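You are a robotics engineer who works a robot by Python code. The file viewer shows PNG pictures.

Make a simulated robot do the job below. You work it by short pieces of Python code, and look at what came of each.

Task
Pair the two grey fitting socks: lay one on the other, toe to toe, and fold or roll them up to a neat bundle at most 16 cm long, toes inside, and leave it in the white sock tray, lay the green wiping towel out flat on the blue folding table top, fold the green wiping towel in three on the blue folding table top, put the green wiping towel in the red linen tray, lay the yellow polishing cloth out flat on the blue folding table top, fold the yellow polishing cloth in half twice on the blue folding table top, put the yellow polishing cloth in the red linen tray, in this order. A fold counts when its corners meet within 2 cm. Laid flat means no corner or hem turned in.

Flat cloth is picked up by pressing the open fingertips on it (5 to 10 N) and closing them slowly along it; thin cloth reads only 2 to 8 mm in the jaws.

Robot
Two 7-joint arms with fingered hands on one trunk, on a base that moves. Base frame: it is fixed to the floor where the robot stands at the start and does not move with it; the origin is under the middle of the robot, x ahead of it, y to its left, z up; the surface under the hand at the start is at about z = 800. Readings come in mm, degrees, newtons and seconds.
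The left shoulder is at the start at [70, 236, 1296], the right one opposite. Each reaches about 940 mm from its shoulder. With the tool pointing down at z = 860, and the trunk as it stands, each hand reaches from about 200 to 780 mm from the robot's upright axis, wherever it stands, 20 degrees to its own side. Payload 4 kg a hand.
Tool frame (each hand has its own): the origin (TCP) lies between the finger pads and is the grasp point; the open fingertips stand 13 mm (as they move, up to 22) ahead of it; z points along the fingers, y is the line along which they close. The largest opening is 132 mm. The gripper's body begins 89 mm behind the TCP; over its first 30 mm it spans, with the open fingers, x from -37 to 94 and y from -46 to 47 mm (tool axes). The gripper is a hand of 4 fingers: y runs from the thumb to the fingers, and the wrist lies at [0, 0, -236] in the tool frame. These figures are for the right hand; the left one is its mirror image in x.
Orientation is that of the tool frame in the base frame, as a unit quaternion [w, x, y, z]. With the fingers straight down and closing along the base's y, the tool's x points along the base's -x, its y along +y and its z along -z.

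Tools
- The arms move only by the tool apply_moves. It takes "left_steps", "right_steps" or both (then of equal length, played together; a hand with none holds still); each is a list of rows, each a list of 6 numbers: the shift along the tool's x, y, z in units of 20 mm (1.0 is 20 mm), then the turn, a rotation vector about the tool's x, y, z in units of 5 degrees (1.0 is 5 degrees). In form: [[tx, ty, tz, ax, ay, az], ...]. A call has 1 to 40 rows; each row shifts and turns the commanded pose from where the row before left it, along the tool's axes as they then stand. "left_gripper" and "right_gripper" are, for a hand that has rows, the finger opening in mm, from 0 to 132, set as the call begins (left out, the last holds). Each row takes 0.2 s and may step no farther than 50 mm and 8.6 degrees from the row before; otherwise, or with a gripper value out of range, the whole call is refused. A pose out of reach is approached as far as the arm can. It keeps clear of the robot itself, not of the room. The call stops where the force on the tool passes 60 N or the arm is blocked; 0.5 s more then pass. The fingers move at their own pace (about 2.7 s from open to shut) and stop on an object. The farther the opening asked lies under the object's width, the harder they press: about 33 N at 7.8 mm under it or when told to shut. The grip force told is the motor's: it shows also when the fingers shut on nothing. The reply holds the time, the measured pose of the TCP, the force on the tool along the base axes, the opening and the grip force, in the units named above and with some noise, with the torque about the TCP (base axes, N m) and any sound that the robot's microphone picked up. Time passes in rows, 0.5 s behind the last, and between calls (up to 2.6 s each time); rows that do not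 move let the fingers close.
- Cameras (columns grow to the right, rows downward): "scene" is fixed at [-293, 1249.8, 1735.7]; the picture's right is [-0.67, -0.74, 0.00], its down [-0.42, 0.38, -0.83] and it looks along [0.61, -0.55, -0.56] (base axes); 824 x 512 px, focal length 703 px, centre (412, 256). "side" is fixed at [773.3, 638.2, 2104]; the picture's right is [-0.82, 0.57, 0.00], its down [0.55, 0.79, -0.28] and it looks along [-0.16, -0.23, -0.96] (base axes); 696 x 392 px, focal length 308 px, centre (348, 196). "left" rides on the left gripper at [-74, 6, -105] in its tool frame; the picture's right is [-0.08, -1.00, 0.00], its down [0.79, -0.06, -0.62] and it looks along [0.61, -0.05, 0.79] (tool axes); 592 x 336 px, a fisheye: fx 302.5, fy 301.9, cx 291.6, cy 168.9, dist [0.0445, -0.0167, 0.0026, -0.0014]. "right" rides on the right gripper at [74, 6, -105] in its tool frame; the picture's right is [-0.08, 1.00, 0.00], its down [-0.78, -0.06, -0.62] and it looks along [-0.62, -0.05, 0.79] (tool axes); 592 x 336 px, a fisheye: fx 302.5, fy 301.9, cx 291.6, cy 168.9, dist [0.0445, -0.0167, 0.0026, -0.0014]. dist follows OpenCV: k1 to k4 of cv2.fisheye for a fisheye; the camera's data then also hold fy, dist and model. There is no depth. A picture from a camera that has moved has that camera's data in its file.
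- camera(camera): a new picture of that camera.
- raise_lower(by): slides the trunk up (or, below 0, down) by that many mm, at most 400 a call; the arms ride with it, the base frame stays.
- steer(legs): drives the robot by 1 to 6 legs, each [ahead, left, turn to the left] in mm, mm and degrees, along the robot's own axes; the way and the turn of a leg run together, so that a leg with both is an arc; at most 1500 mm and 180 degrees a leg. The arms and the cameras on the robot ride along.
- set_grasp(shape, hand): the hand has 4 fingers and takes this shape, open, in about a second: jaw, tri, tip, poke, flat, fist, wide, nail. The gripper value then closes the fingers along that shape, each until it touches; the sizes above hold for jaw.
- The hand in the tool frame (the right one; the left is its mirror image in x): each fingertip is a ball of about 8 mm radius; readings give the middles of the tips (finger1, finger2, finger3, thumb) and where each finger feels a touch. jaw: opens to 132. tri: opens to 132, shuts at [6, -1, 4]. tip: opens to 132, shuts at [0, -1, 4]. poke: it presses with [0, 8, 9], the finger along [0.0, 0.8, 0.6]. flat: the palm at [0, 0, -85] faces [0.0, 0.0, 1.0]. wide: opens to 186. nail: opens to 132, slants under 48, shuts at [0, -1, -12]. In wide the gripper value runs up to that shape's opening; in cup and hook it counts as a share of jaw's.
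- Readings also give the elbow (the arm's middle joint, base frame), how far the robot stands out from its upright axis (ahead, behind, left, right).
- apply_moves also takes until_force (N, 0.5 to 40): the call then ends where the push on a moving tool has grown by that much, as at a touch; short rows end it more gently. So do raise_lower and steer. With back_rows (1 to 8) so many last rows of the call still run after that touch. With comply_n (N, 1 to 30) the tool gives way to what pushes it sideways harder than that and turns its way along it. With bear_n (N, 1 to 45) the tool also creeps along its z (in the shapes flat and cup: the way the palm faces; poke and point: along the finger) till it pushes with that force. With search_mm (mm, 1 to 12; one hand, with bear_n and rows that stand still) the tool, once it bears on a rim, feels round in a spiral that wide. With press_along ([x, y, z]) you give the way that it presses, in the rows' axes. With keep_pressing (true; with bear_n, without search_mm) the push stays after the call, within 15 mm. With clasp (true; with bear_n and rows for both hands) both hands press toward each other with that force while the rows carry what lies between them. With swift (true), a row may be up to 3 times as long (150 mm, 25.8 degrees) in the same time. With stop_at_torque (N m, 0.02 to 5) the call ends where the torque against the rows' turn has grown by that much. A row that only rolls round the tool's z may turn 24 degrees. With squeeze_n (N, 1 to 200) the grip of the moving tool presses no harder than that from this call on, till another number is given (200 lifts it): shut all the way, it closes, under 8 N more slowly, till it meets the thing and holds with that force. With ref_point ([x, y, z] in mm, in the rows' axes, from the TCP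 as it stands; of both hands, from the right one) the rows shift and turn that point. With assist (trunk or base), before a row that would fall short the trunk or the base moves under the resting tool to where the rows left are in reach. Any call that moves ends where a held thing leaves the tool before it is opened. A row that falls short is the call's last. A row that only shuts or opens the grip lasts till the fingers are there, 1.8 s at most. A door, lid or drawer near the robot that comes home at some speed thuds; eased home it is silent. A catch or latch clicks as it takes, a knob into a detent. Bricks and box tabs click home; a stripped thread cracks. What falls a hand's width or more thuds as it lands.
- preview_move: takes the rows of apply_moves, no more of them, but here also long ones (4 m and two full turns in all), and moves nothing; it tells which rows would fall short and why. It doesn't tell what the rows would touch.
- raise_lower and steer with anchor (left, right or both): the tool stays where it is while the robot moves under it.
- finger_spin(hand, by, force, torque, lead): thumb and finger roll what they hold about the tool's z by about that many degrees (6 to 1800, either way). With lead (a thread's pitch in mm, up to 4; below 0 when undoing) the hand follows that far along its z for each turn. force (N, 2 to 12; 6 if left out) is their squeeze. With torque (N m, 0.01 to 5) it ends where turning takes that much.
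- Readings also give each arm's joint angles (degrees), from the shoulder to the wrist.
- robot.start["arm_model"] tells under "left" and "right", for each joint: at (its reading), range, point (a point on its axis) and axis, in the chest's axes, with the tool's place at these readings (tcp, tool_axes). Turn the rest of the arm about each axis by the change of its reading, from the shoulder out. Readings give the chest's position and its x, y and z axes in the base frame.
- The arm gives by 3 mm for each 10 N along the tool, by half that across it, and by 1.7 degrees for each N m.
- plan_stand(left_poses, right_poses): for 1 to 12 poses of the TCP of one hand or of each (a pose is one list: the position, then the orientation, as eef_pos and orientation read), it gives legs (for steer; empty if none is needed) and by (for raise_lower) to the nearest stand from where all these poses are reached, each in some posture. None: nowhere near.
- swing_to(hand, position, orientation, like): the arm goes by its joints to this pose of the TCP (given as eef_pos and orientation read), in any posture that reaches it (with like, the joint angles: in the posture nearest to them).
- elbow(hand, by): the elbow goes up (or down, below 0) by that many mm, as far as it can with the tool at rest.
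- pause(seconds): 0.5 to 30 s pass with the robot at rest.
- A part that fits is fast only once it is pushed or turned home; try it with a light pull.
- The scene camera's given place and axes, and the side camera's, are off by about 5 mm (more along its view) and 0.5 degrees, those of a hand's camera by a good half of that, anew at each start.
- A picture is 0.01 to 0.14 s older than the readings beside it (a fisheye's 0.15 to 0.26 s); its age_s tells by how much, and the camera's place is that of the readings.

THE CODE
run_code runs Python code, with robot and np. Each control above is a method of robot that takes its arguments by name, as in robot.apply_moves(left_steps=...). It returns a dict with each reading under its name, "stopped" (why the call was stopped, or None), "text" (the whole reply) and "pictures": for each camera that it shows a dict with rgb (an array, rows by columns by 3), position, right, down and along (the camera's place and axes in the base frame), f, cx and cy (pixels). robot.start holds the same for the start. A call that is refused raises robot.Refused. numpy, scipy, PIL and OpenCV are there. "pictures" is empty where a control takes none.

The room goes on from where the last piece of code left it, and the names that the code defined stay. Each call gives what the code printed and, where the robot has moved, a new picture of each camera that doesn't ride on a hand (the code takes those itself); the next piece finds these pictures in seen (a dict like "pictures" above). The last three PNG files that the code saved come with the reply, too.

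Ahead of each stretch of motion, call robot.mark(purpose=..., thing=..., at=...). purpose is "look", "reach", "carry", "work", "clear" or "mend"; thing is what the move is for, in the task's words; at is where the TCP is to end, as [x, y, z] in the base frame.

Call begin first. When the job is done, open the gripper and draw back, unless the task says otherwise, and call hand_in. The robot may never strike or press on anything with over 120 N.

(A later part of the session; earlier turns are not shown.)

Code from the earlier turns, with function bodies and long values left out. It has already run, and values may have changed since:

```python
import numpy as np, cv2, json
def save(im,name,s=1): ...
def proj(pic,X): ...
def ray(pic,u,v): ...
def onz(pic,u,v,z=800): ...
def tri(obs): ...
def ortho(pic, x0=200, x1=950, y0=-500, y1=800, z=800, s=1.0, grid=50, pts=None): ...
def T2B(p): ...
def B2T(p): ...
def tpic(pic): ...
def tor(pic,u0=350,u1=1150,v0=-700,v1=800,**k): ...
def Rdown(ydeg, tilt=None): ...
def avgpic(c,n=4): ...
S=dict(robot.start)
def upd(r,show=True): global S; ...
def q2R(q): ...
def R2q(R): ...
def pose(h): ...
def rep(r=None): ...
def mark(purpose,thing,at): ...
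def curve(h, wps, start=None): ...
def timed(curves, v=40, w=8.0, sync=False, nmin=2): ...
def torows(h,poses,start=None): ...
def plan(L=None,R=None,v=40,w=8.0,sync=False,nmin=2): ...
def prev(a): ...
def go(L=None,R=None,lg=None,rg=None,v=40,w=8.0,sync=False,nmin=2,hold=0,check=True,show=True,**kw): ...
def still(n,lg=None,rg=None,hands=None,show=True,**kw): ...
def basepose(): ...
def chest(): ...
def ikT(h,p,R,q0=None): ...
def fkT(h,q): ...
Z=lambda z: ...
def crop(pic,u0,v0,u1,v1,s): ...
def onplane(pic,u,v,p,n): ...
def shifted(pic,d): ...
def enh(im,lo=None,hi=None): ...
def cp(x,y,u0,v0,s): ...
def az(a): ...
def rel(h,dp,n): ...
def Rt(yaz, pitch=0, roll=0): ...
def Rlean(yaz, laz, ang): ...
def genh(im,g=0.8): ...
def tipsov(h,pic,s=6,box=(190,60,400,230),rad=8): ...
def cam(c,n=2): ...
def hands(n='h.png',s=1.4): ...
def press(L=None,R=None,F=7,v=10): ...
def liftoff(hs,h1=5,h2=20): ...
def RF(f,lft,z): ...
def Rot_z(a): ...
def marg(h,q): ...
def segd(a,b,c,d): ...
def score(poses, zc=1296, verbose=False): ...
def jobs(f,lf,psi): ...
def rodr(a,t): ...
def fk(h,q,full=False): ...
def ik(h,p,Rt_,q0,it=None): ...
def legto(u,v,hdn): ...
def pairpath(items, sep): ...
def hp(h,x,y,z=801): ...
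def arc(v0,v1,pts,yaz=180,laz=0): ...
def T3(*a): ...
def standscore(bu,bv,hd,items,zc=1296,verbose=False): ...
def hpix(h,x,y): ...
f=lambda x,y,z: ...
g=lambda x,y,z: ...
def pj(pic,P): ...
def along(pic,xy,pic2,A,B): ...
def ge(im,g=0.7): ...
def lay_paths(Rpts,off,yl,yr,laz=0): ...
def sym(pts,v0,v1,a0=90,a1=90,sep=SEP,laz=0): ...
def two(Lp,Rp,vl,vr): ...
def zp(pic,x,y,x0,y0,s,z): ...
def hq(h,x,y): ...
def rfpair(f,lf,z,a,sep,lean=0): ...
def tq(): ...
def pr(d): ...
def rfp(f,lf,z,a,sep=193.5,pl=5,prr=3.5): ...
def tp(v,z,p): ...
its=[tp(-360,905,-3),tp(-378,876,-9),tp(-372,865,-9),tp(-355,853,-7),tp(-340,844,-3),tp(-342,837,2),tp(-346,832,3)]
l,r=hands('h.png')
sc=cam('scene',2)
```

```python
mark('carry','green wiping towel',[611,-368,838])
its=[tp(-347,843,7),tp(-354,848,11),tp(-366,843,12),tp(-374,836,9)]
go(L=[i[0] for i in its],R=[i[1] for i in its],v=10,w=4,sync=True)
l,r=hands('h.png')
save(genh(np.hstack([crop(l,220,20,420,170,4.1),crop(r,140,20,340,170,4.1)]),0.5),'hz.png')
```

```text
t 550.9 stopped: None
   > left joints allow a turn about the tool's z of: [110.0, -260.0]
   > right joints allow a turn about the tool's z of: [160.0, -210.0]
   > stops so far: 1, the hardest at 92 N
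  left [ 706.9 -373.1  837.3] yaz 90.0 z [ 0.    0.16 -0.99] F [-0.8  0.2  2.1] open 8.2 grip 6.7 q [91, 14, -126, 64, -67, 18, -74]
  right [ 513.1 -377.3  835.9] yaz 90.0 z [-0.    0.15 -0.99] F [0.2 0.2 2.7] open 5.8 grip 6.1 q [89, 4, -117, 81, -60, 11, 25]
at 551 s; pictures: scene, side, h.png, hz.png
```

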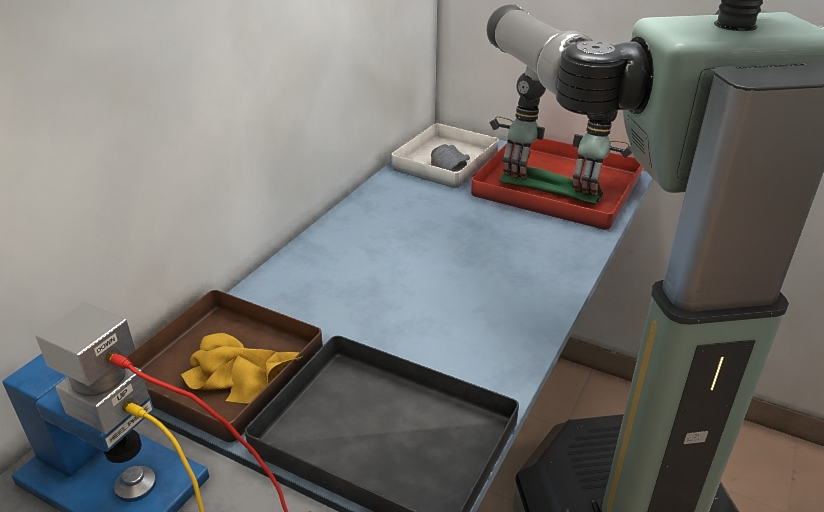

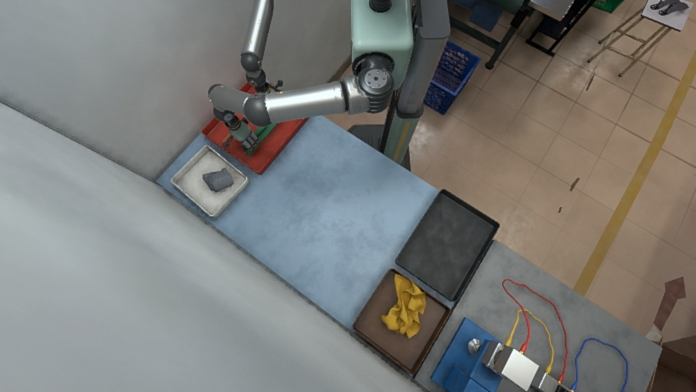

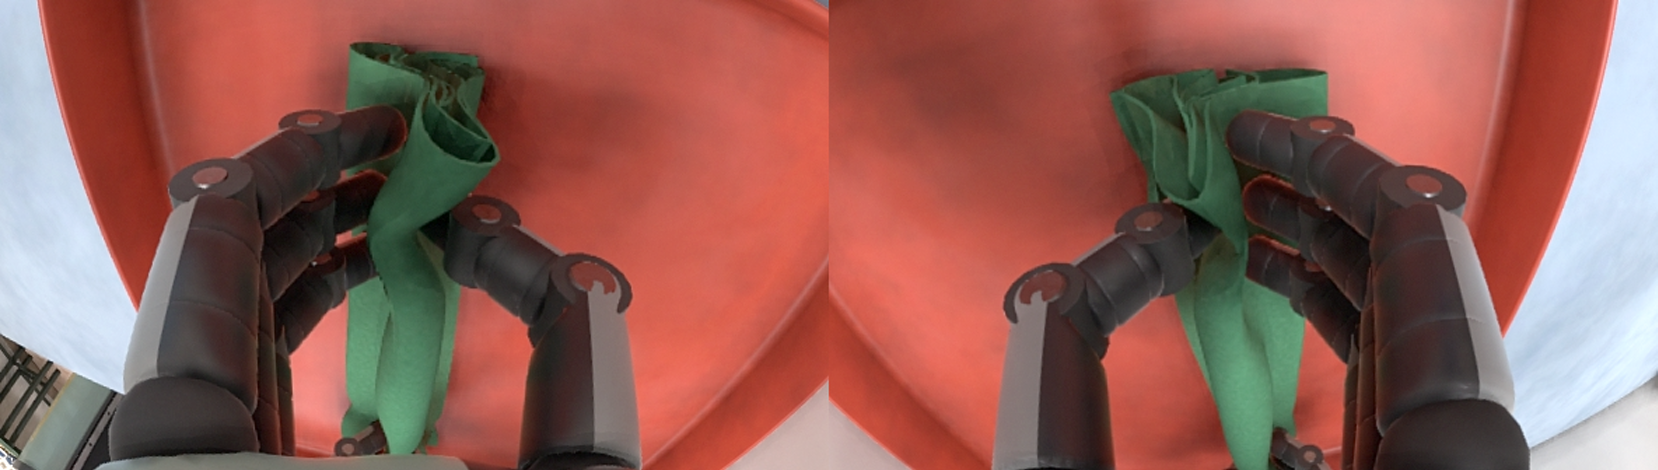

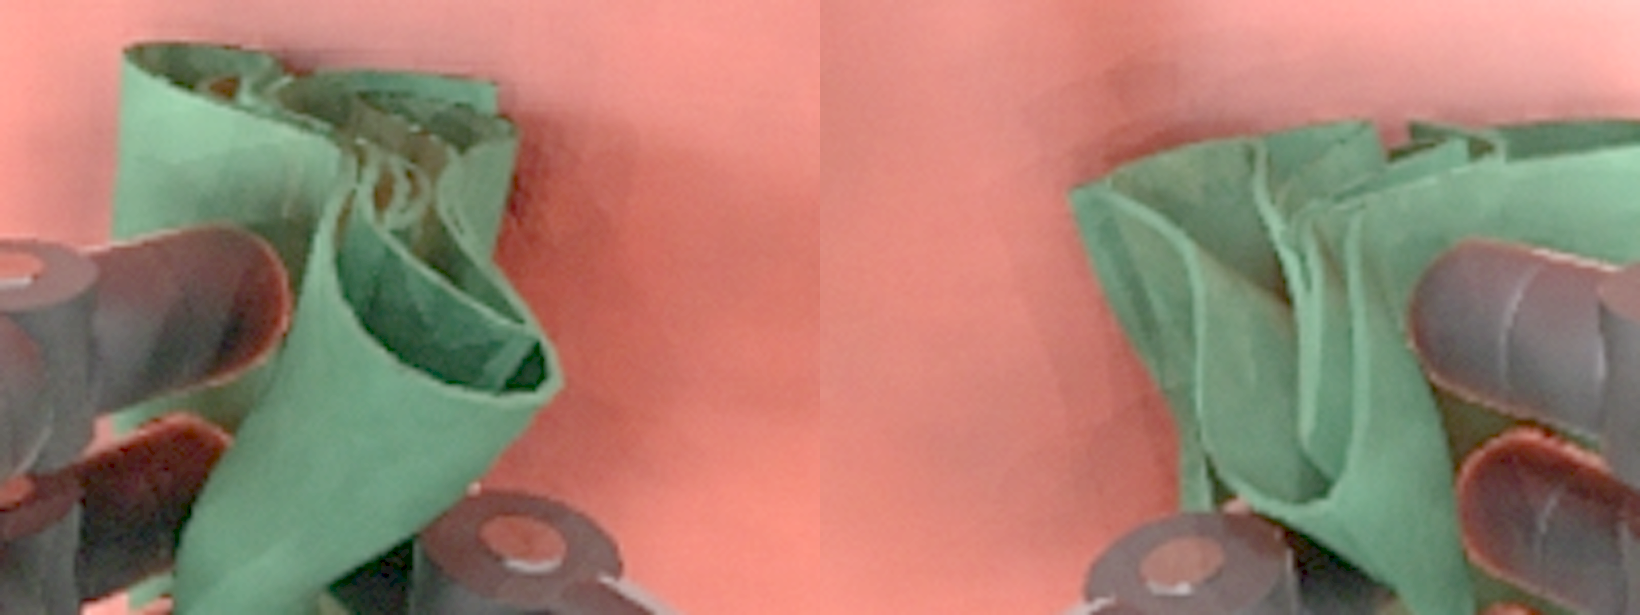

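```python
mark('carry','green wiping towel',[611,-360,836])
its=[tp(-366,839,6),tp(-359,836,2)]
go(L=[i[0] for i in its],R=[i[1] for i in its],v=8,w=4,sync=True)
l,r=hands('h.png')
save(genh(np.hstack([crop(l,220,20,420,170,4.1),crop(r,140,20,340,170,4.1)]),0.5),'hz.png')
```

```text
t 552.6 stopped: None
   > left joints allow a turn about the tool's z of: [110.0, -250.0]
   > right joints allow a turn about the tool's z of: [150.0, -220.0]
   > stops so far: 1, the hardest at 92 N
  left [ 705.5 -357.7  835.2] yaz 89.9 z [ 0.    0.03 -1.  ] F [-0.3  0.1  1.6] open 8.1 grip 6.7 q [92, 24, -123, 78, -60, 9, -70]
  right [ 515.6 -357.2  834.6] yaz 90.0 z [ 0.    0.03 -1.  ] F [ 1.  -0.8  1.8] open 5.8 grip 6.4 q [90, 0, -117, 86, -62, 2, 32]
at 553 s; pictures: scene, side, h.png, hz.png
```

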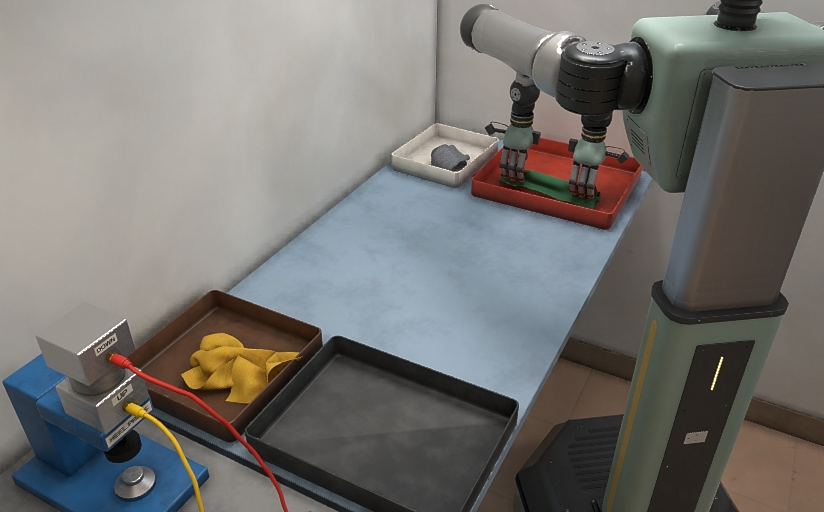

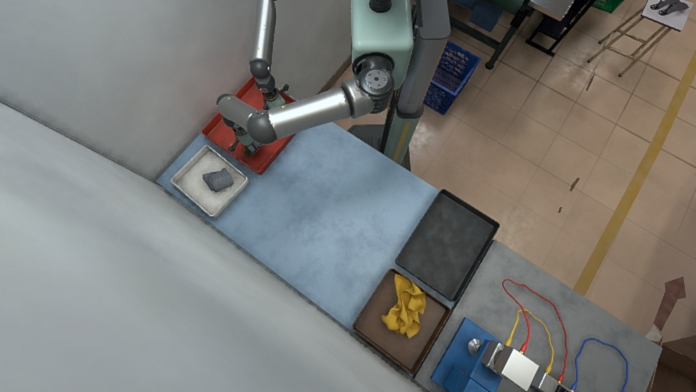

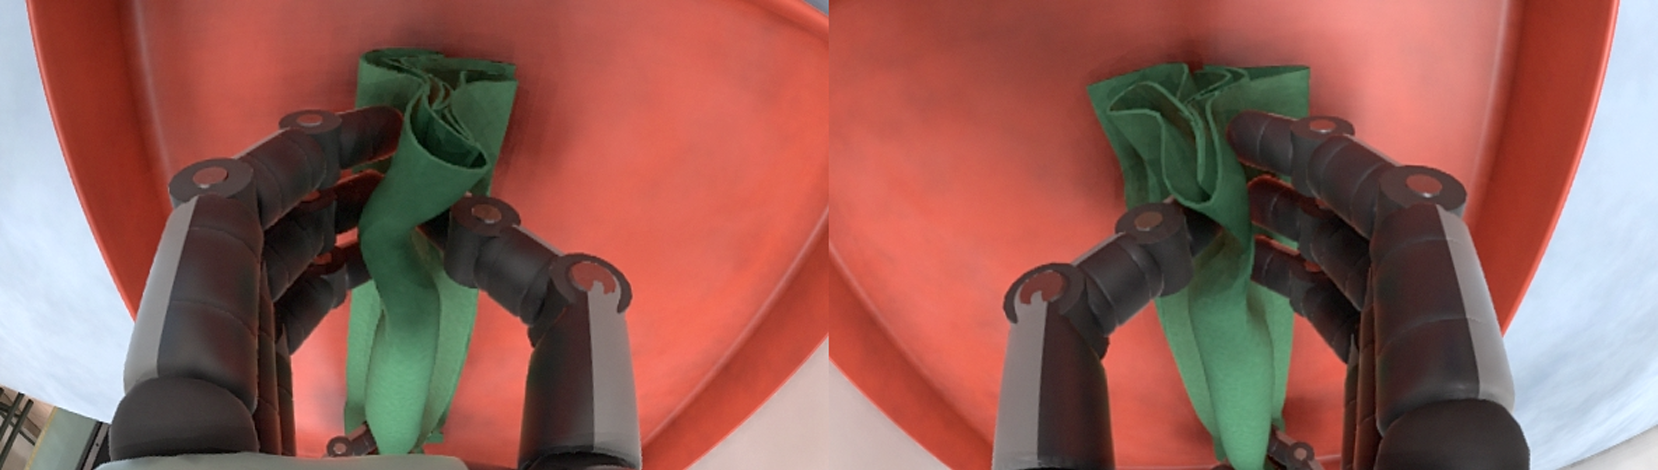

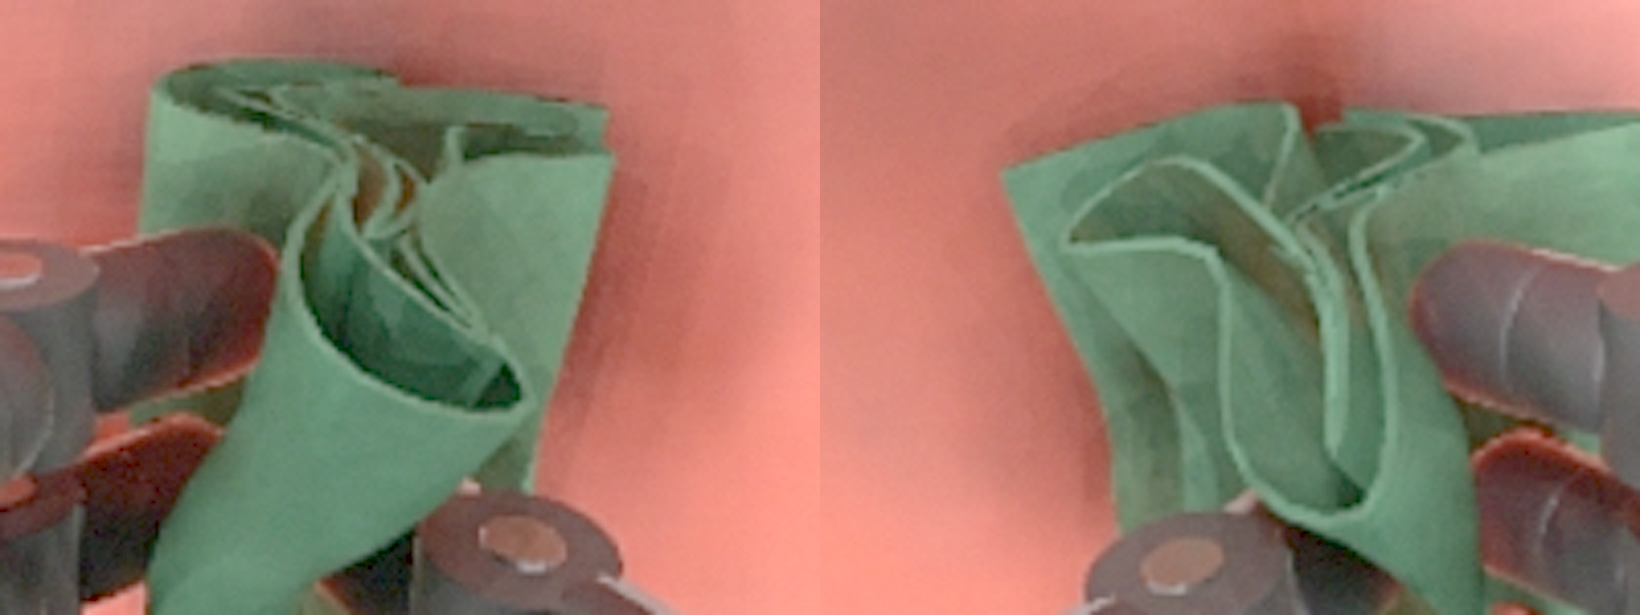

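```python
mark('clear','green wiping towel',[611,-358,836])
still(9,lg=84,rg=84)
l,r=hands('h.png')
sc=cam('scene',2)
save(genh(crop(sc,470,130,640,230,8),0.7),'sc.png')
```

```text
t 555.5 stopped: None
   > left_mean force: [0.21, 0.03, -0.02]
   > right_mean force: [-0.04, 0.09, 0.3]
   > left joints allow a turn about the tool's z of: [110.0, -250.0]
   > right joints allow a turn about the tool's z of: [150.0, -220.0]
   > stops so far: 1, the hardest at 92 N
  left [ 705.7 -357.6  835. ] yaz 89.9 z [ 0.    0.03 -1.  ] F [ 0.3 -0.2  0.1] open 81.3 grip 0.1 q [92, 24, -123, 78, -60, 9, -70]
  right [ 515.7 -357.2  834.1] yaz 90.0 z [ 0.    0.03 -1.  ] F [ 0.5 -0.4  0.4] open 81.3 grip 0.0 q [90, 0, -117, 86, -62, 2, 32]
at 556 s; pictures: scene, side, h.png, sc.png
```

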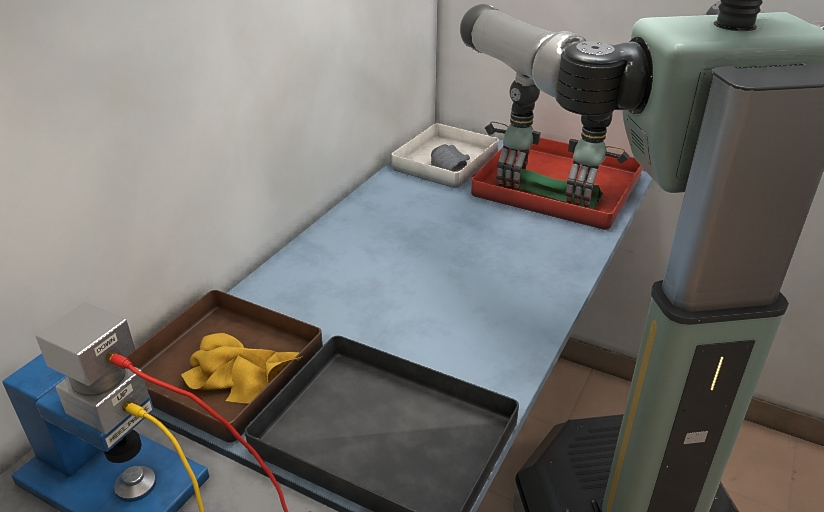

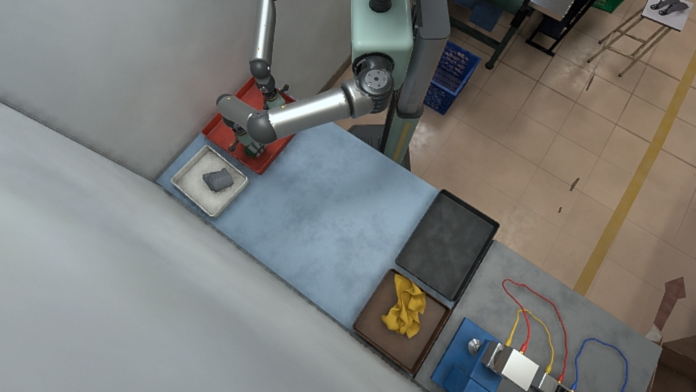

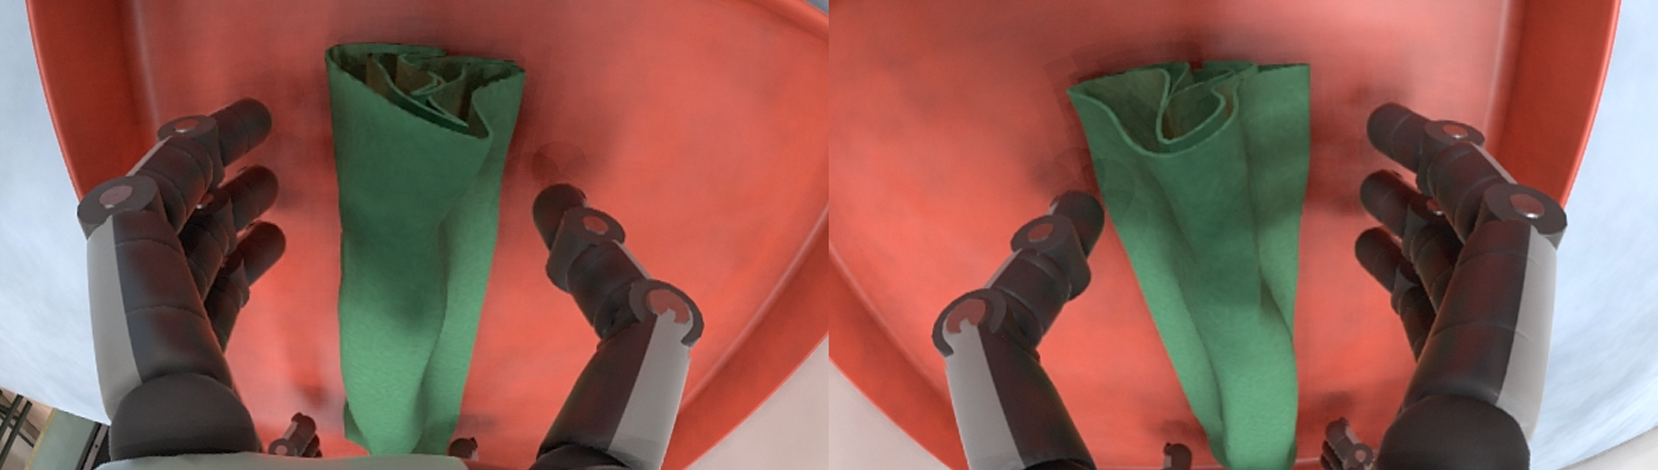

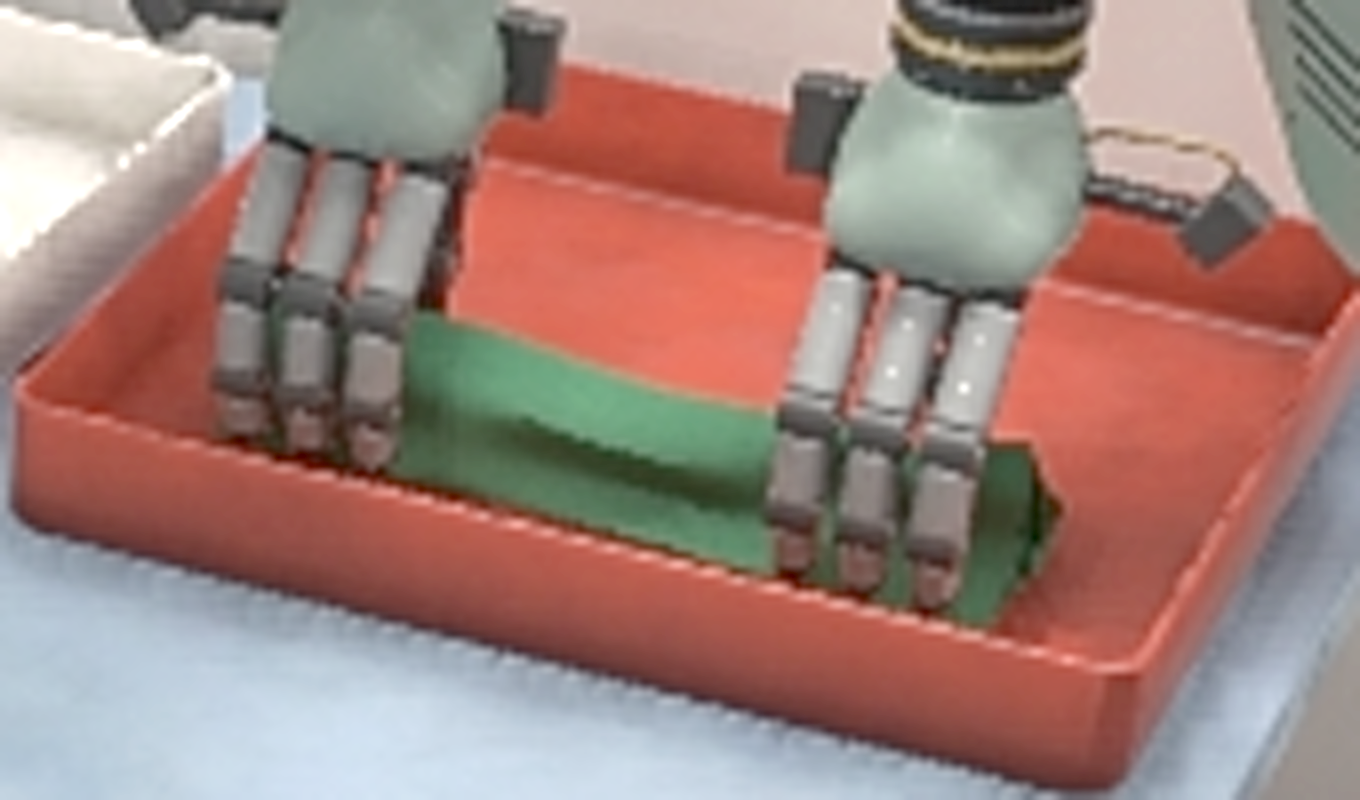

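```python
l=cam('left',6);r=cam('right',6)
save(genh(np.hstack([crop(l,225,20,385,130,5.2),crop(r,165,20,350,130,5.2)]),0.5),'hz.png')
sd=cam('side',4)
save(genh(crop(sd,190,70,320,185,8),0.7),'sd.png')
for nm,h,x,y,z in [('L crease','l',327,52,825),('L crest','l',525,68,812),('L inner','l',445,50,806),('R crease','r',1310,65,808),('R crest','r',1068,90,815)]: print(nm,hp(h,x,y,z).round())
```

```text
L crease [ 750. -333.  825.]
L crest [ 747. -392.  812.]
L inner [ 749. -367.  806.]
R crease [ 481. -331.  808.]
R crest [ 479. -406.  815.]
at 556 s; pictures: hz.png, sd.png
```

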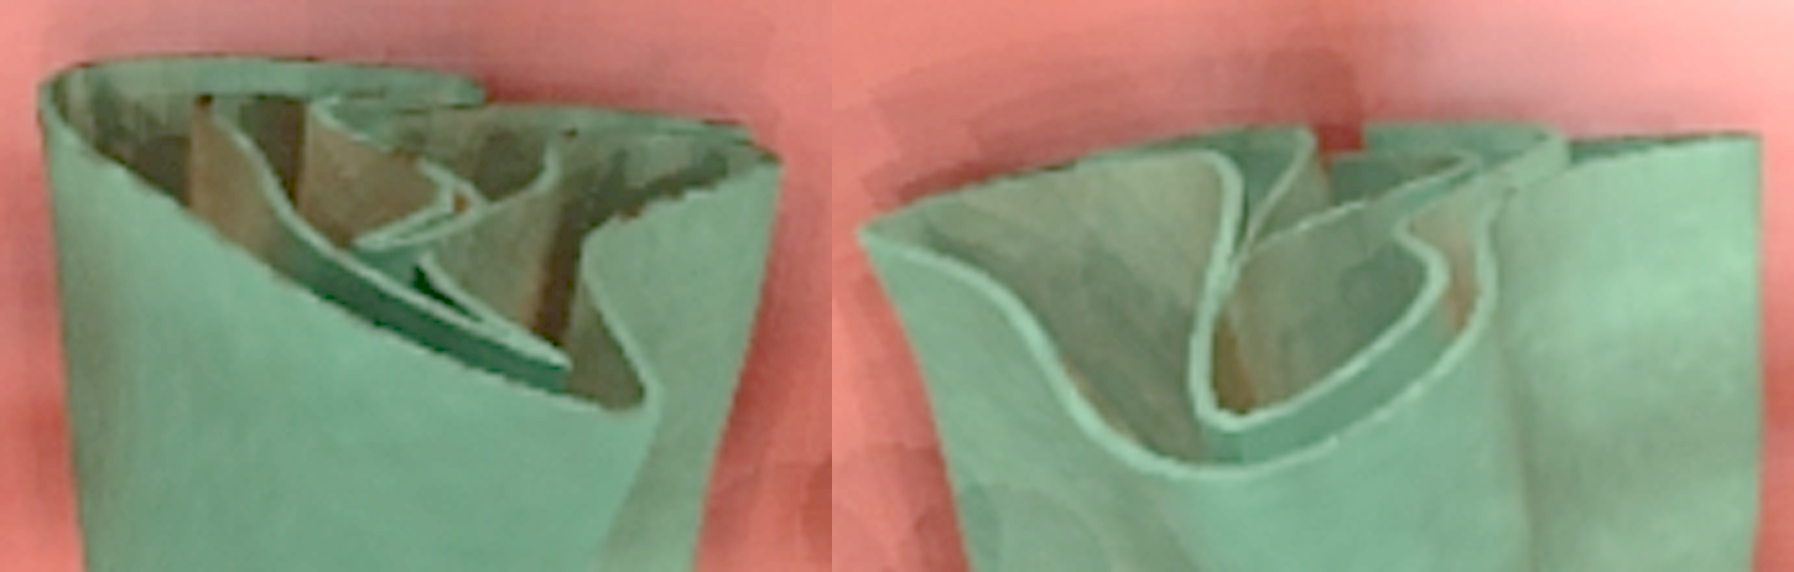

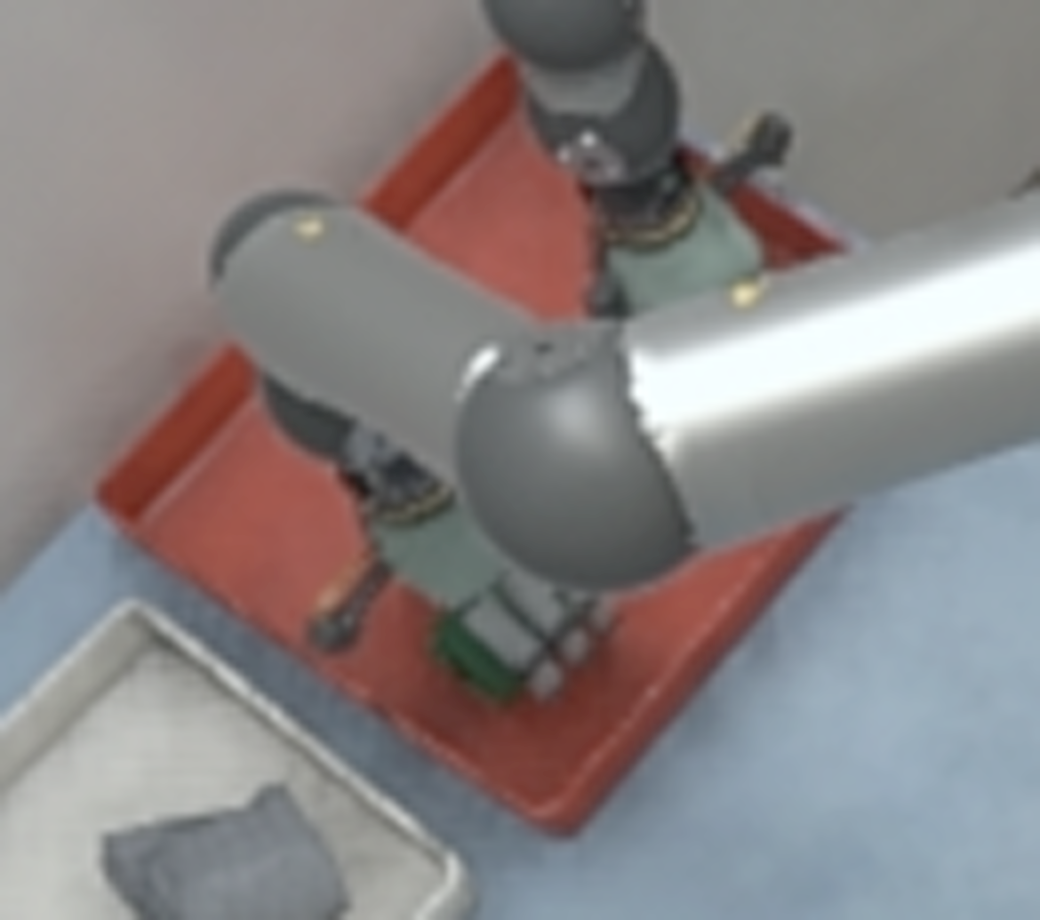

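```python
save(genh(np.hstack([l['rgb'],r['rgb']]),0.6),'h.png',1.4)
for z in (808,816):
    print(z,'L edge',[hp('l',x,y,z).round() for x,y in [(525,68),(515,130),(499,190),(488,280),(470,370)]])
    print(z,'R edge',[hp('r',x,y,z).round() for x,y in [(1068,90),(1085,135),(1105,210),(1140,300),(1180,390)]])
    print(z,'L +v',[hp('l',x,y,z).round() for x,y in [(327,52),(335,150),(341,240),(341,340)]])
    print(z,'R +v',[hp('r',x,y,z).round() for x,y in [(1310,65),(1308,150),(1303,240),(1296,340)]])
print([ln for ln in S['text'].split('\n') if 'fingertips' in ln or 'touch' in ln])
```

```text
808 L edge [array([ 746., -393.,  808.]), array([ 724., -394.,  808.]), array([ 700., -393.,  808.]), array([ 654., -398.,  808.]), array([ 584., -402.,  808.])]
808 R edge [array([ 481., -409.,  808.]), array([ 498., -408.,  808.]), array([ 530., -408.,  808.]), array([ 580., -406.,  808.]), array([ 658., -401.,  808.])]
808 L +v [array([ 746., -330.,  808.]), array([ 711., -332.,  808.]), array([ 670., -334.,  808.]), array([ 603., -331.,  808.])]
808 R +v [array([ 481., -331.,  808.]), array([ 512., -331.,  808.]), array([ 552., -333.,  808.]), array([ 617., -334.,  808.])]
816 L edge [array([ 748., -391.,  816.]), array([ 728., -392.,  816.]), array([ 704., -391.,  816.]), array([ 661., -395.,  816.]), array([ 596., -399.,  816.])]
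816 R edge [array([ 479., -406.,  816.]), array([ 495., -404.,  816.]), array([ 524., -405.,  816.]), array([ 571., -403.,  816.]), array([ 645., -398.,  816.])]
816 L +v [array([ 748., -331.,  816.]), array([ 715., -334.,  816.]), array([ 676., -335.,  816.]), array([ 614., -333.,  816.])]
816 R +v [array([ 479., -332.,  816.]), array([ 508., -333.,  816.]), array([ 545., -334.,  816.]), array([ 607., -336.,  816.])]
['left_fingertips: [[-22.5, 49.9, 5.0], [-0.1, 49.5, 4.9], [23.0, 48.4, 4.9], [0.5, -50.9, 3.0]]', 'right_fingertips: [[22.3, 50.1, 4.8], [0.2, 49.7, 6.1], [-23.1, 50.3, 5.2], [-0.7, -50.7, 4.1]]']
at 556 s; pictures: h.png
```

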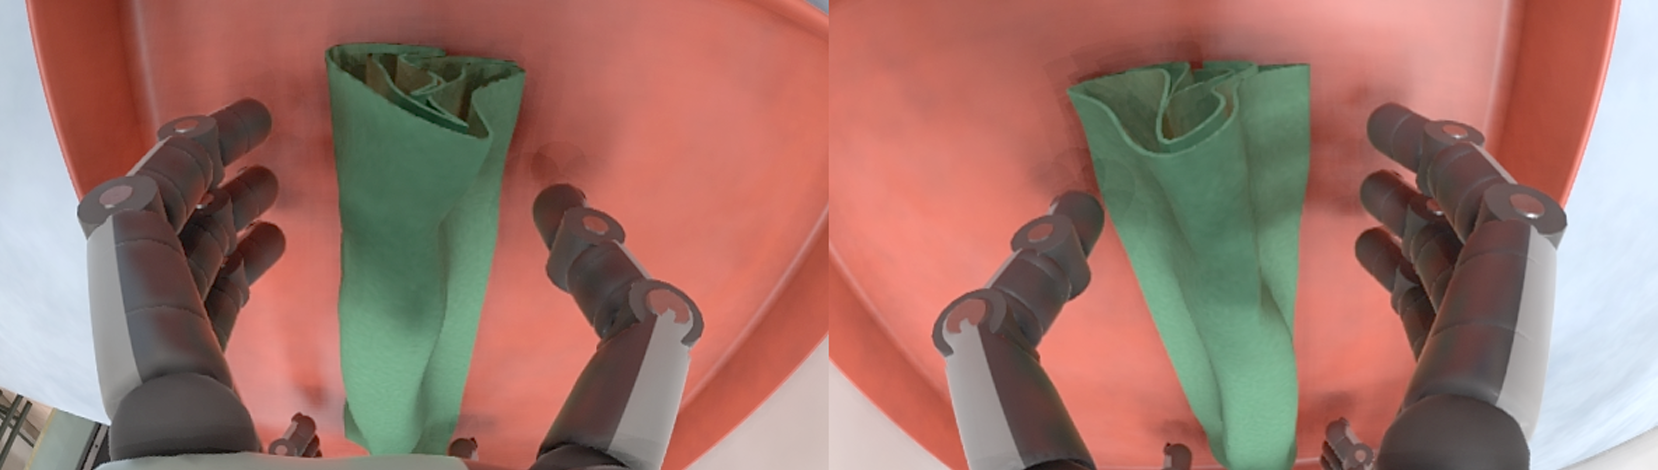

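```python
mark('work','green wiping towel',[611,-376,831])
R12=Rt(90,12)
print(prev(plan([((708,-334,846),R12),((708,-334,831),R12),((708,-425,831),R12)],[((515,-347,850),R12),((515,-347,831),R12),((515,-425,831),R12)],20,5,True,2)))
go(L=[((707,-348,846),Rt(90,7)),((708,-335,845),R12),((708,-334,835),R12)],R=[((515,-355,850),Rt(90,7)),((515,-347,850),R12),((515,-347,835),R12)],v=12,w=4,sync=True,show=False)
press(L=((708,-334,832),R12),R=((515,-347,832),R12),F=3)
l,r=hands('h0.png')
```

```text
True
t 560.9 stopped: None
   > left_mean force: [-0.04, 0.21, 1.93]
   > right_mean force: [-0.14, -0.07, 2.4]
   > left joints allow a turn about the tool's z of: [110.0, -250.0]
   > right joints allow a turn about the tool's z of: [160.0, -220.0]
   > stops so far: 1, the hardest at 92 N
  left [ 707.9 -332.   830.2] yaz 90.0 z [-0.    0.2  -0.98] F [-0.5 -0.1  2.3] open 83.5 grip 0.0 q [91, 18, -126, 70, -68, 16, -73]
  right [ 515.8 -346.9  829. ] yaz 90.1 z [ 0.01  0.2  -0.98] F [-1.1 -0.   3.9] open 84.1 grip 0.2 q [87, 4, -115, 82, -59, 10, 26]
left torque in tool axes [ 0.12 -0.02  0.03]
right torque in tool axes [ 0.26 -0.01  0.01]
at 561 s; pictures: scene, side, h0.png
```

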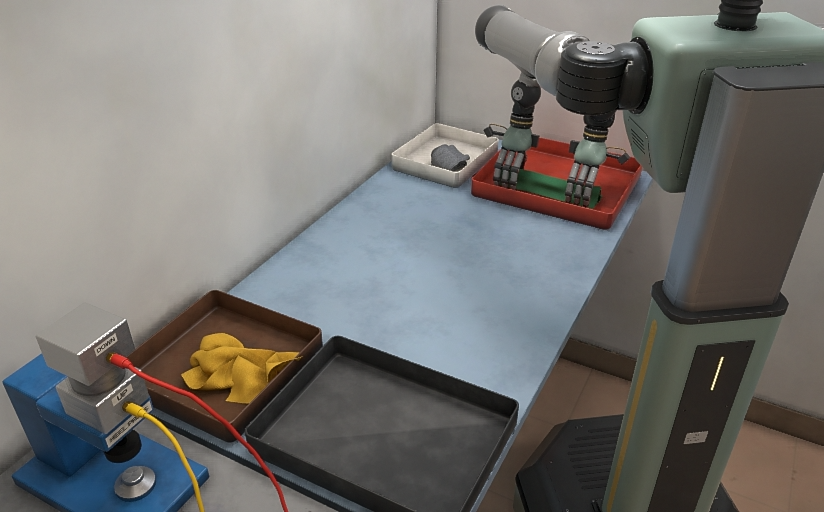

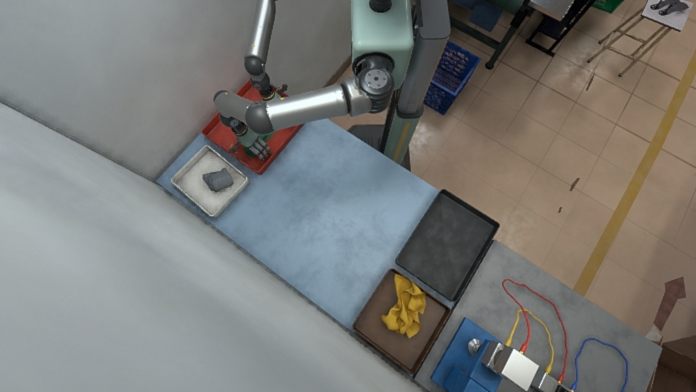

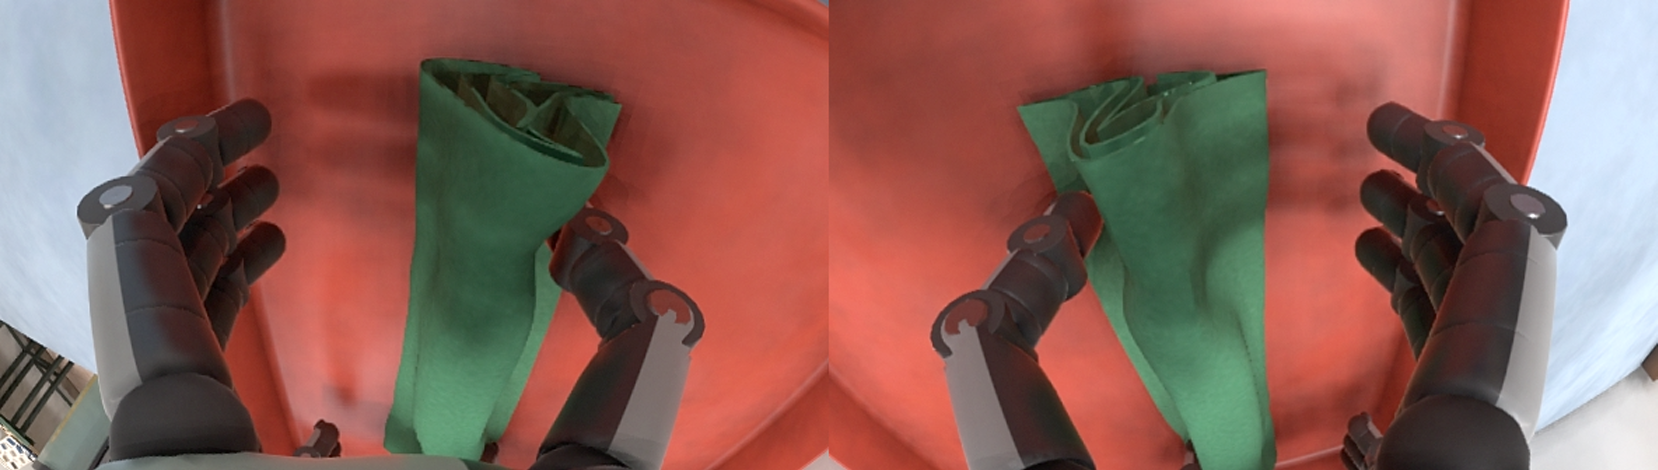

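```python
upd(robot.apply_moves(left_steps=rel('left',np.array([0,-40.,0]),7),right_steps=rel('right',np.array([0,-32.,0]),7),bear_n=3))
l,r=hands('h.png')
```

```text
t 562.8 stopped: None
   > left joints allow a turn about the tool's z of: [100.0, -260.0]
   > right joints allow a turn about the tool's z of: [160.0, -210.0]
   > stops so far: 1, the hardest at 92 N
  left [ 707.8 -371.2  828.7] yaz 90.0 z [-0.    0.2  -0.98] F [-0.8  1.9  4.7] open 83.6 grip 0.1 q [90, 10, -128, 58, -68, 22, -77]
  right [ 516.  -377.9  827.7] yaz 90.1 z [ 0.01  0.2  -0.98] F [-0.1  0.9  4.9] open 84.2 grip 0.1 q [87, 5, -116, 78, -59, 13, 22]
at 563 s; pictures: scene, side, h.png
```

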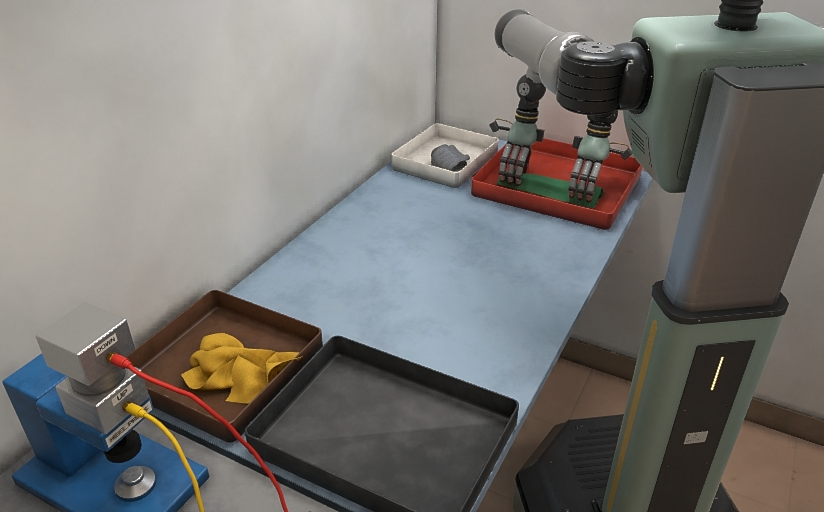

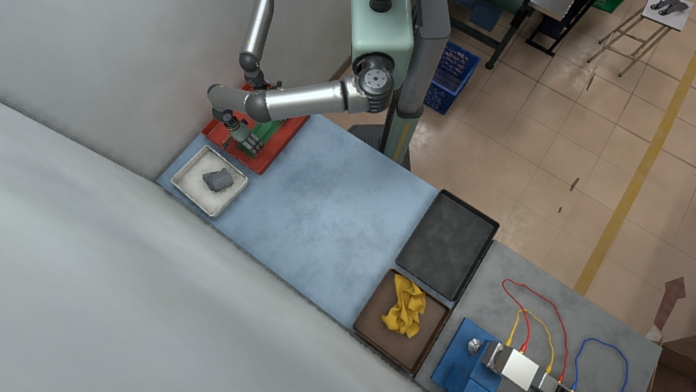

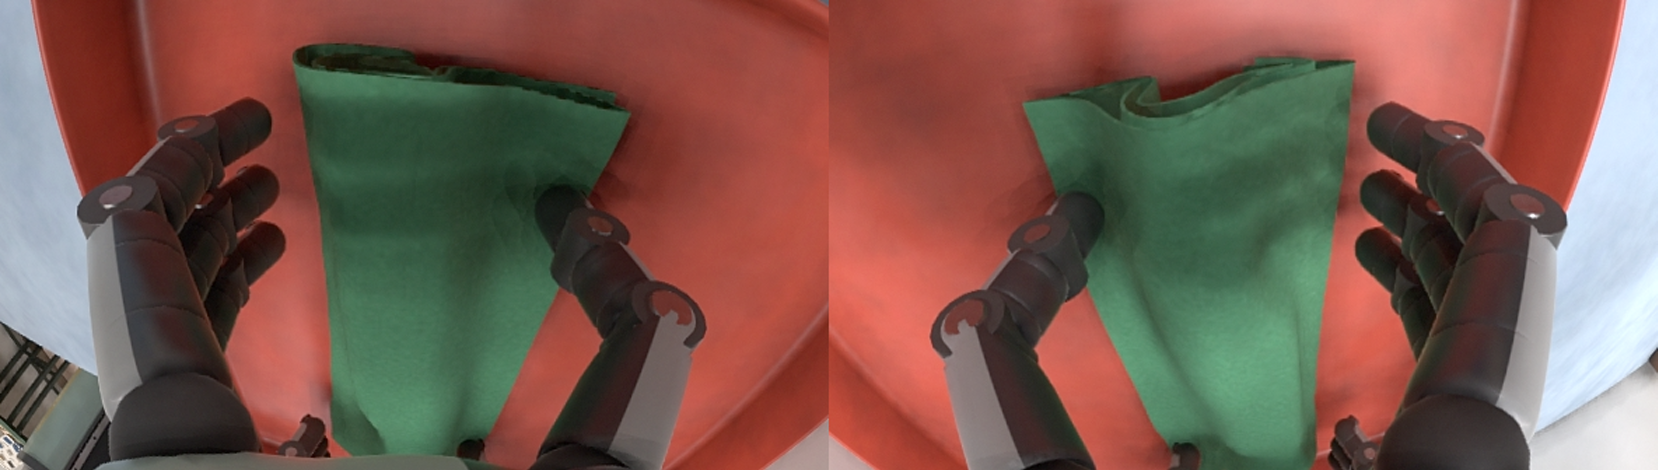

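```python
mark('work','green wiping towel',[611,-418,829])
a=dict(left_steps=rel('left',np.array([0,-46.,0]),8),right_steps=rel('right',np.array([0,-42.,0]),8))
print(prev(a))
upd(robot.apply_moves(**a,bear_n=3))
l,r=hands('h.png')
save(genh(np.vstack([crop(l,120,15,480,125,4.2),crop(r,110,15,470,125,4.2)]),0.5),'hz.png')
```

```text
True
t 564.9 stopped: None
   > left joints allow a turn about the tool's z of: [100.0, -270.0]
   > right joints allow a turn about the tool's z of: [170.0, -210.0]
   > stops so far: 1, the hardest at 92 N
  left [ 706.3 -421.2  829.3] yaz 90.0 z [-0.    0.2  -0.98] F [-0.1  1.3  3.9] open 83.5 grip 0.1 q [85, -3, -137, 34, -69, 36, -84]
  right [ 516.5 -420.5  828.6] yaz 90.1 z [ 0.01  0.2  -0.98] F [0.6 1.5 4.4] open 84.5 grip 0.1 q [88, 6, -117, 73, -59, 16, 16]
at 565 s; pictures: scene, side, h.png, hz.png
```

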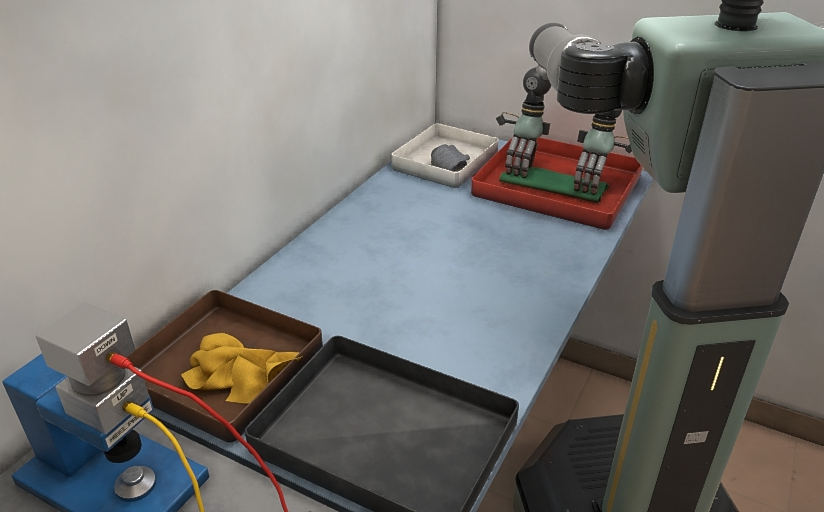

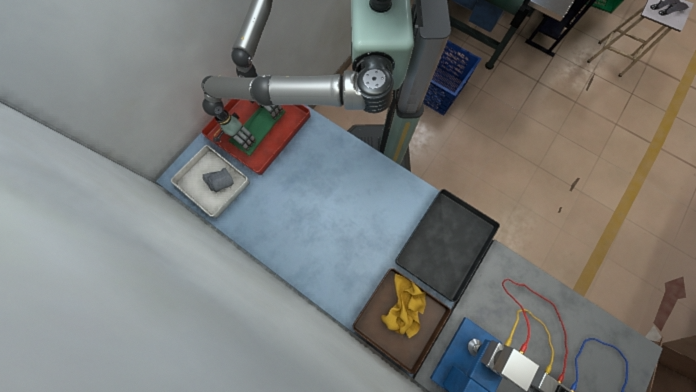

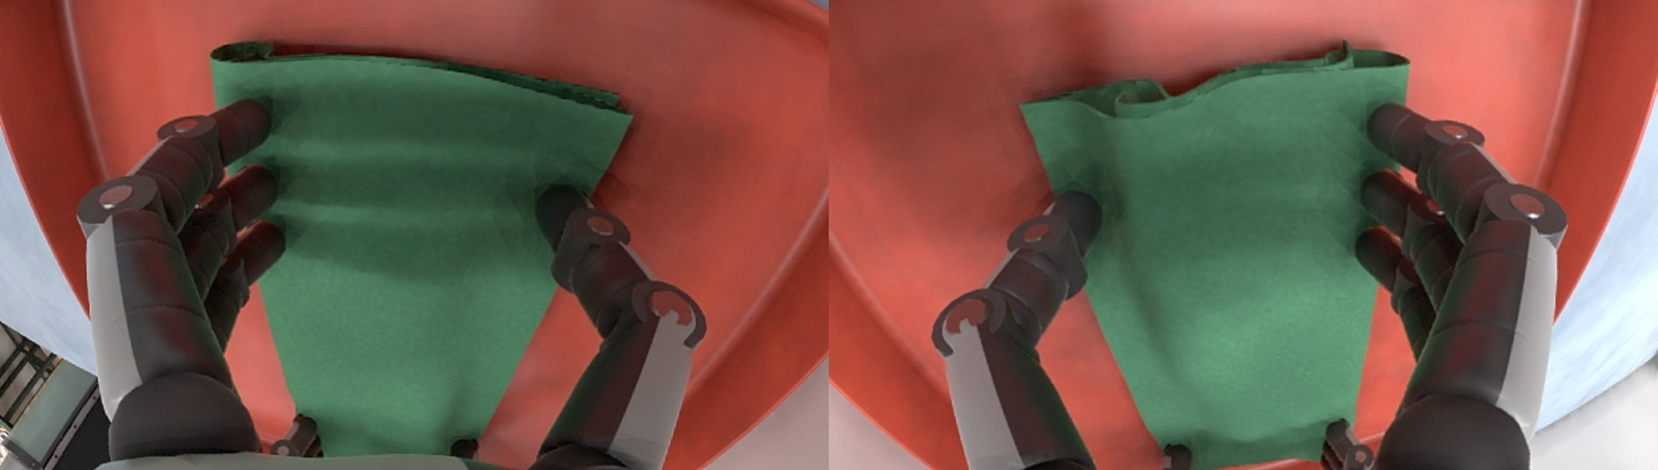

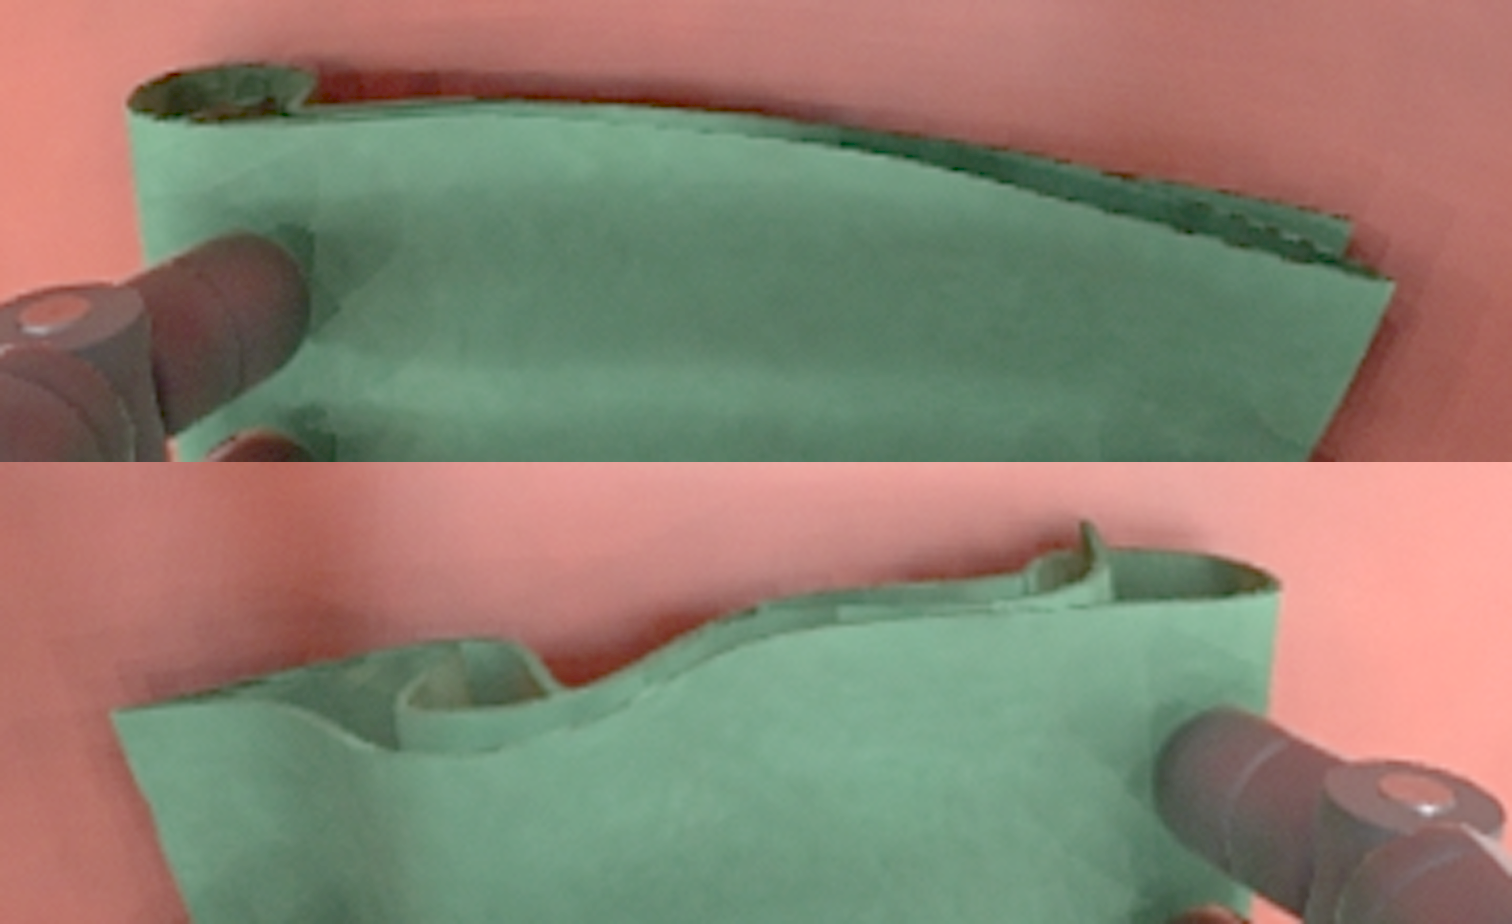

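```python
for nm,h,x,y,z in [('L roll','l',212,58,820),('L tuck','l',272,48,808),('L crest','l',634,116,812),('L hem','l',619,96,805),('R crease','r',1410,62,815),('R inner','r',1345,40,806),('R crest','r',1019,103,810),('R ruck','r',1115,100,825),('R ruck2','r',1168,97,825)]: print(nm,hp(h,x,y,z).round())
sc=cam('scene',6);sd=cam('side',6)
save(genh(crop(sc,480,140,630,220,10),0.7),'sc.png')
save(genh(crop(sd,205,85,310,175,10),0.7),'sd.png')
```

```text
L roll [ 748. -353.  820.]
L tuck [ 749. -369.  808.]
L crest [ 746. -485.  812.]
L hem [ 749. -481.  805.]
R crease [ 481. -356.  815.]
R inner [ 475. -376.  806.]
R crest [ 478. -479.  810.]
R ruck [ 479. -449.  825.]
R ruck2 [ 481. -435.  825.]
at 565 s; pictures: sc.png, sd.png
```

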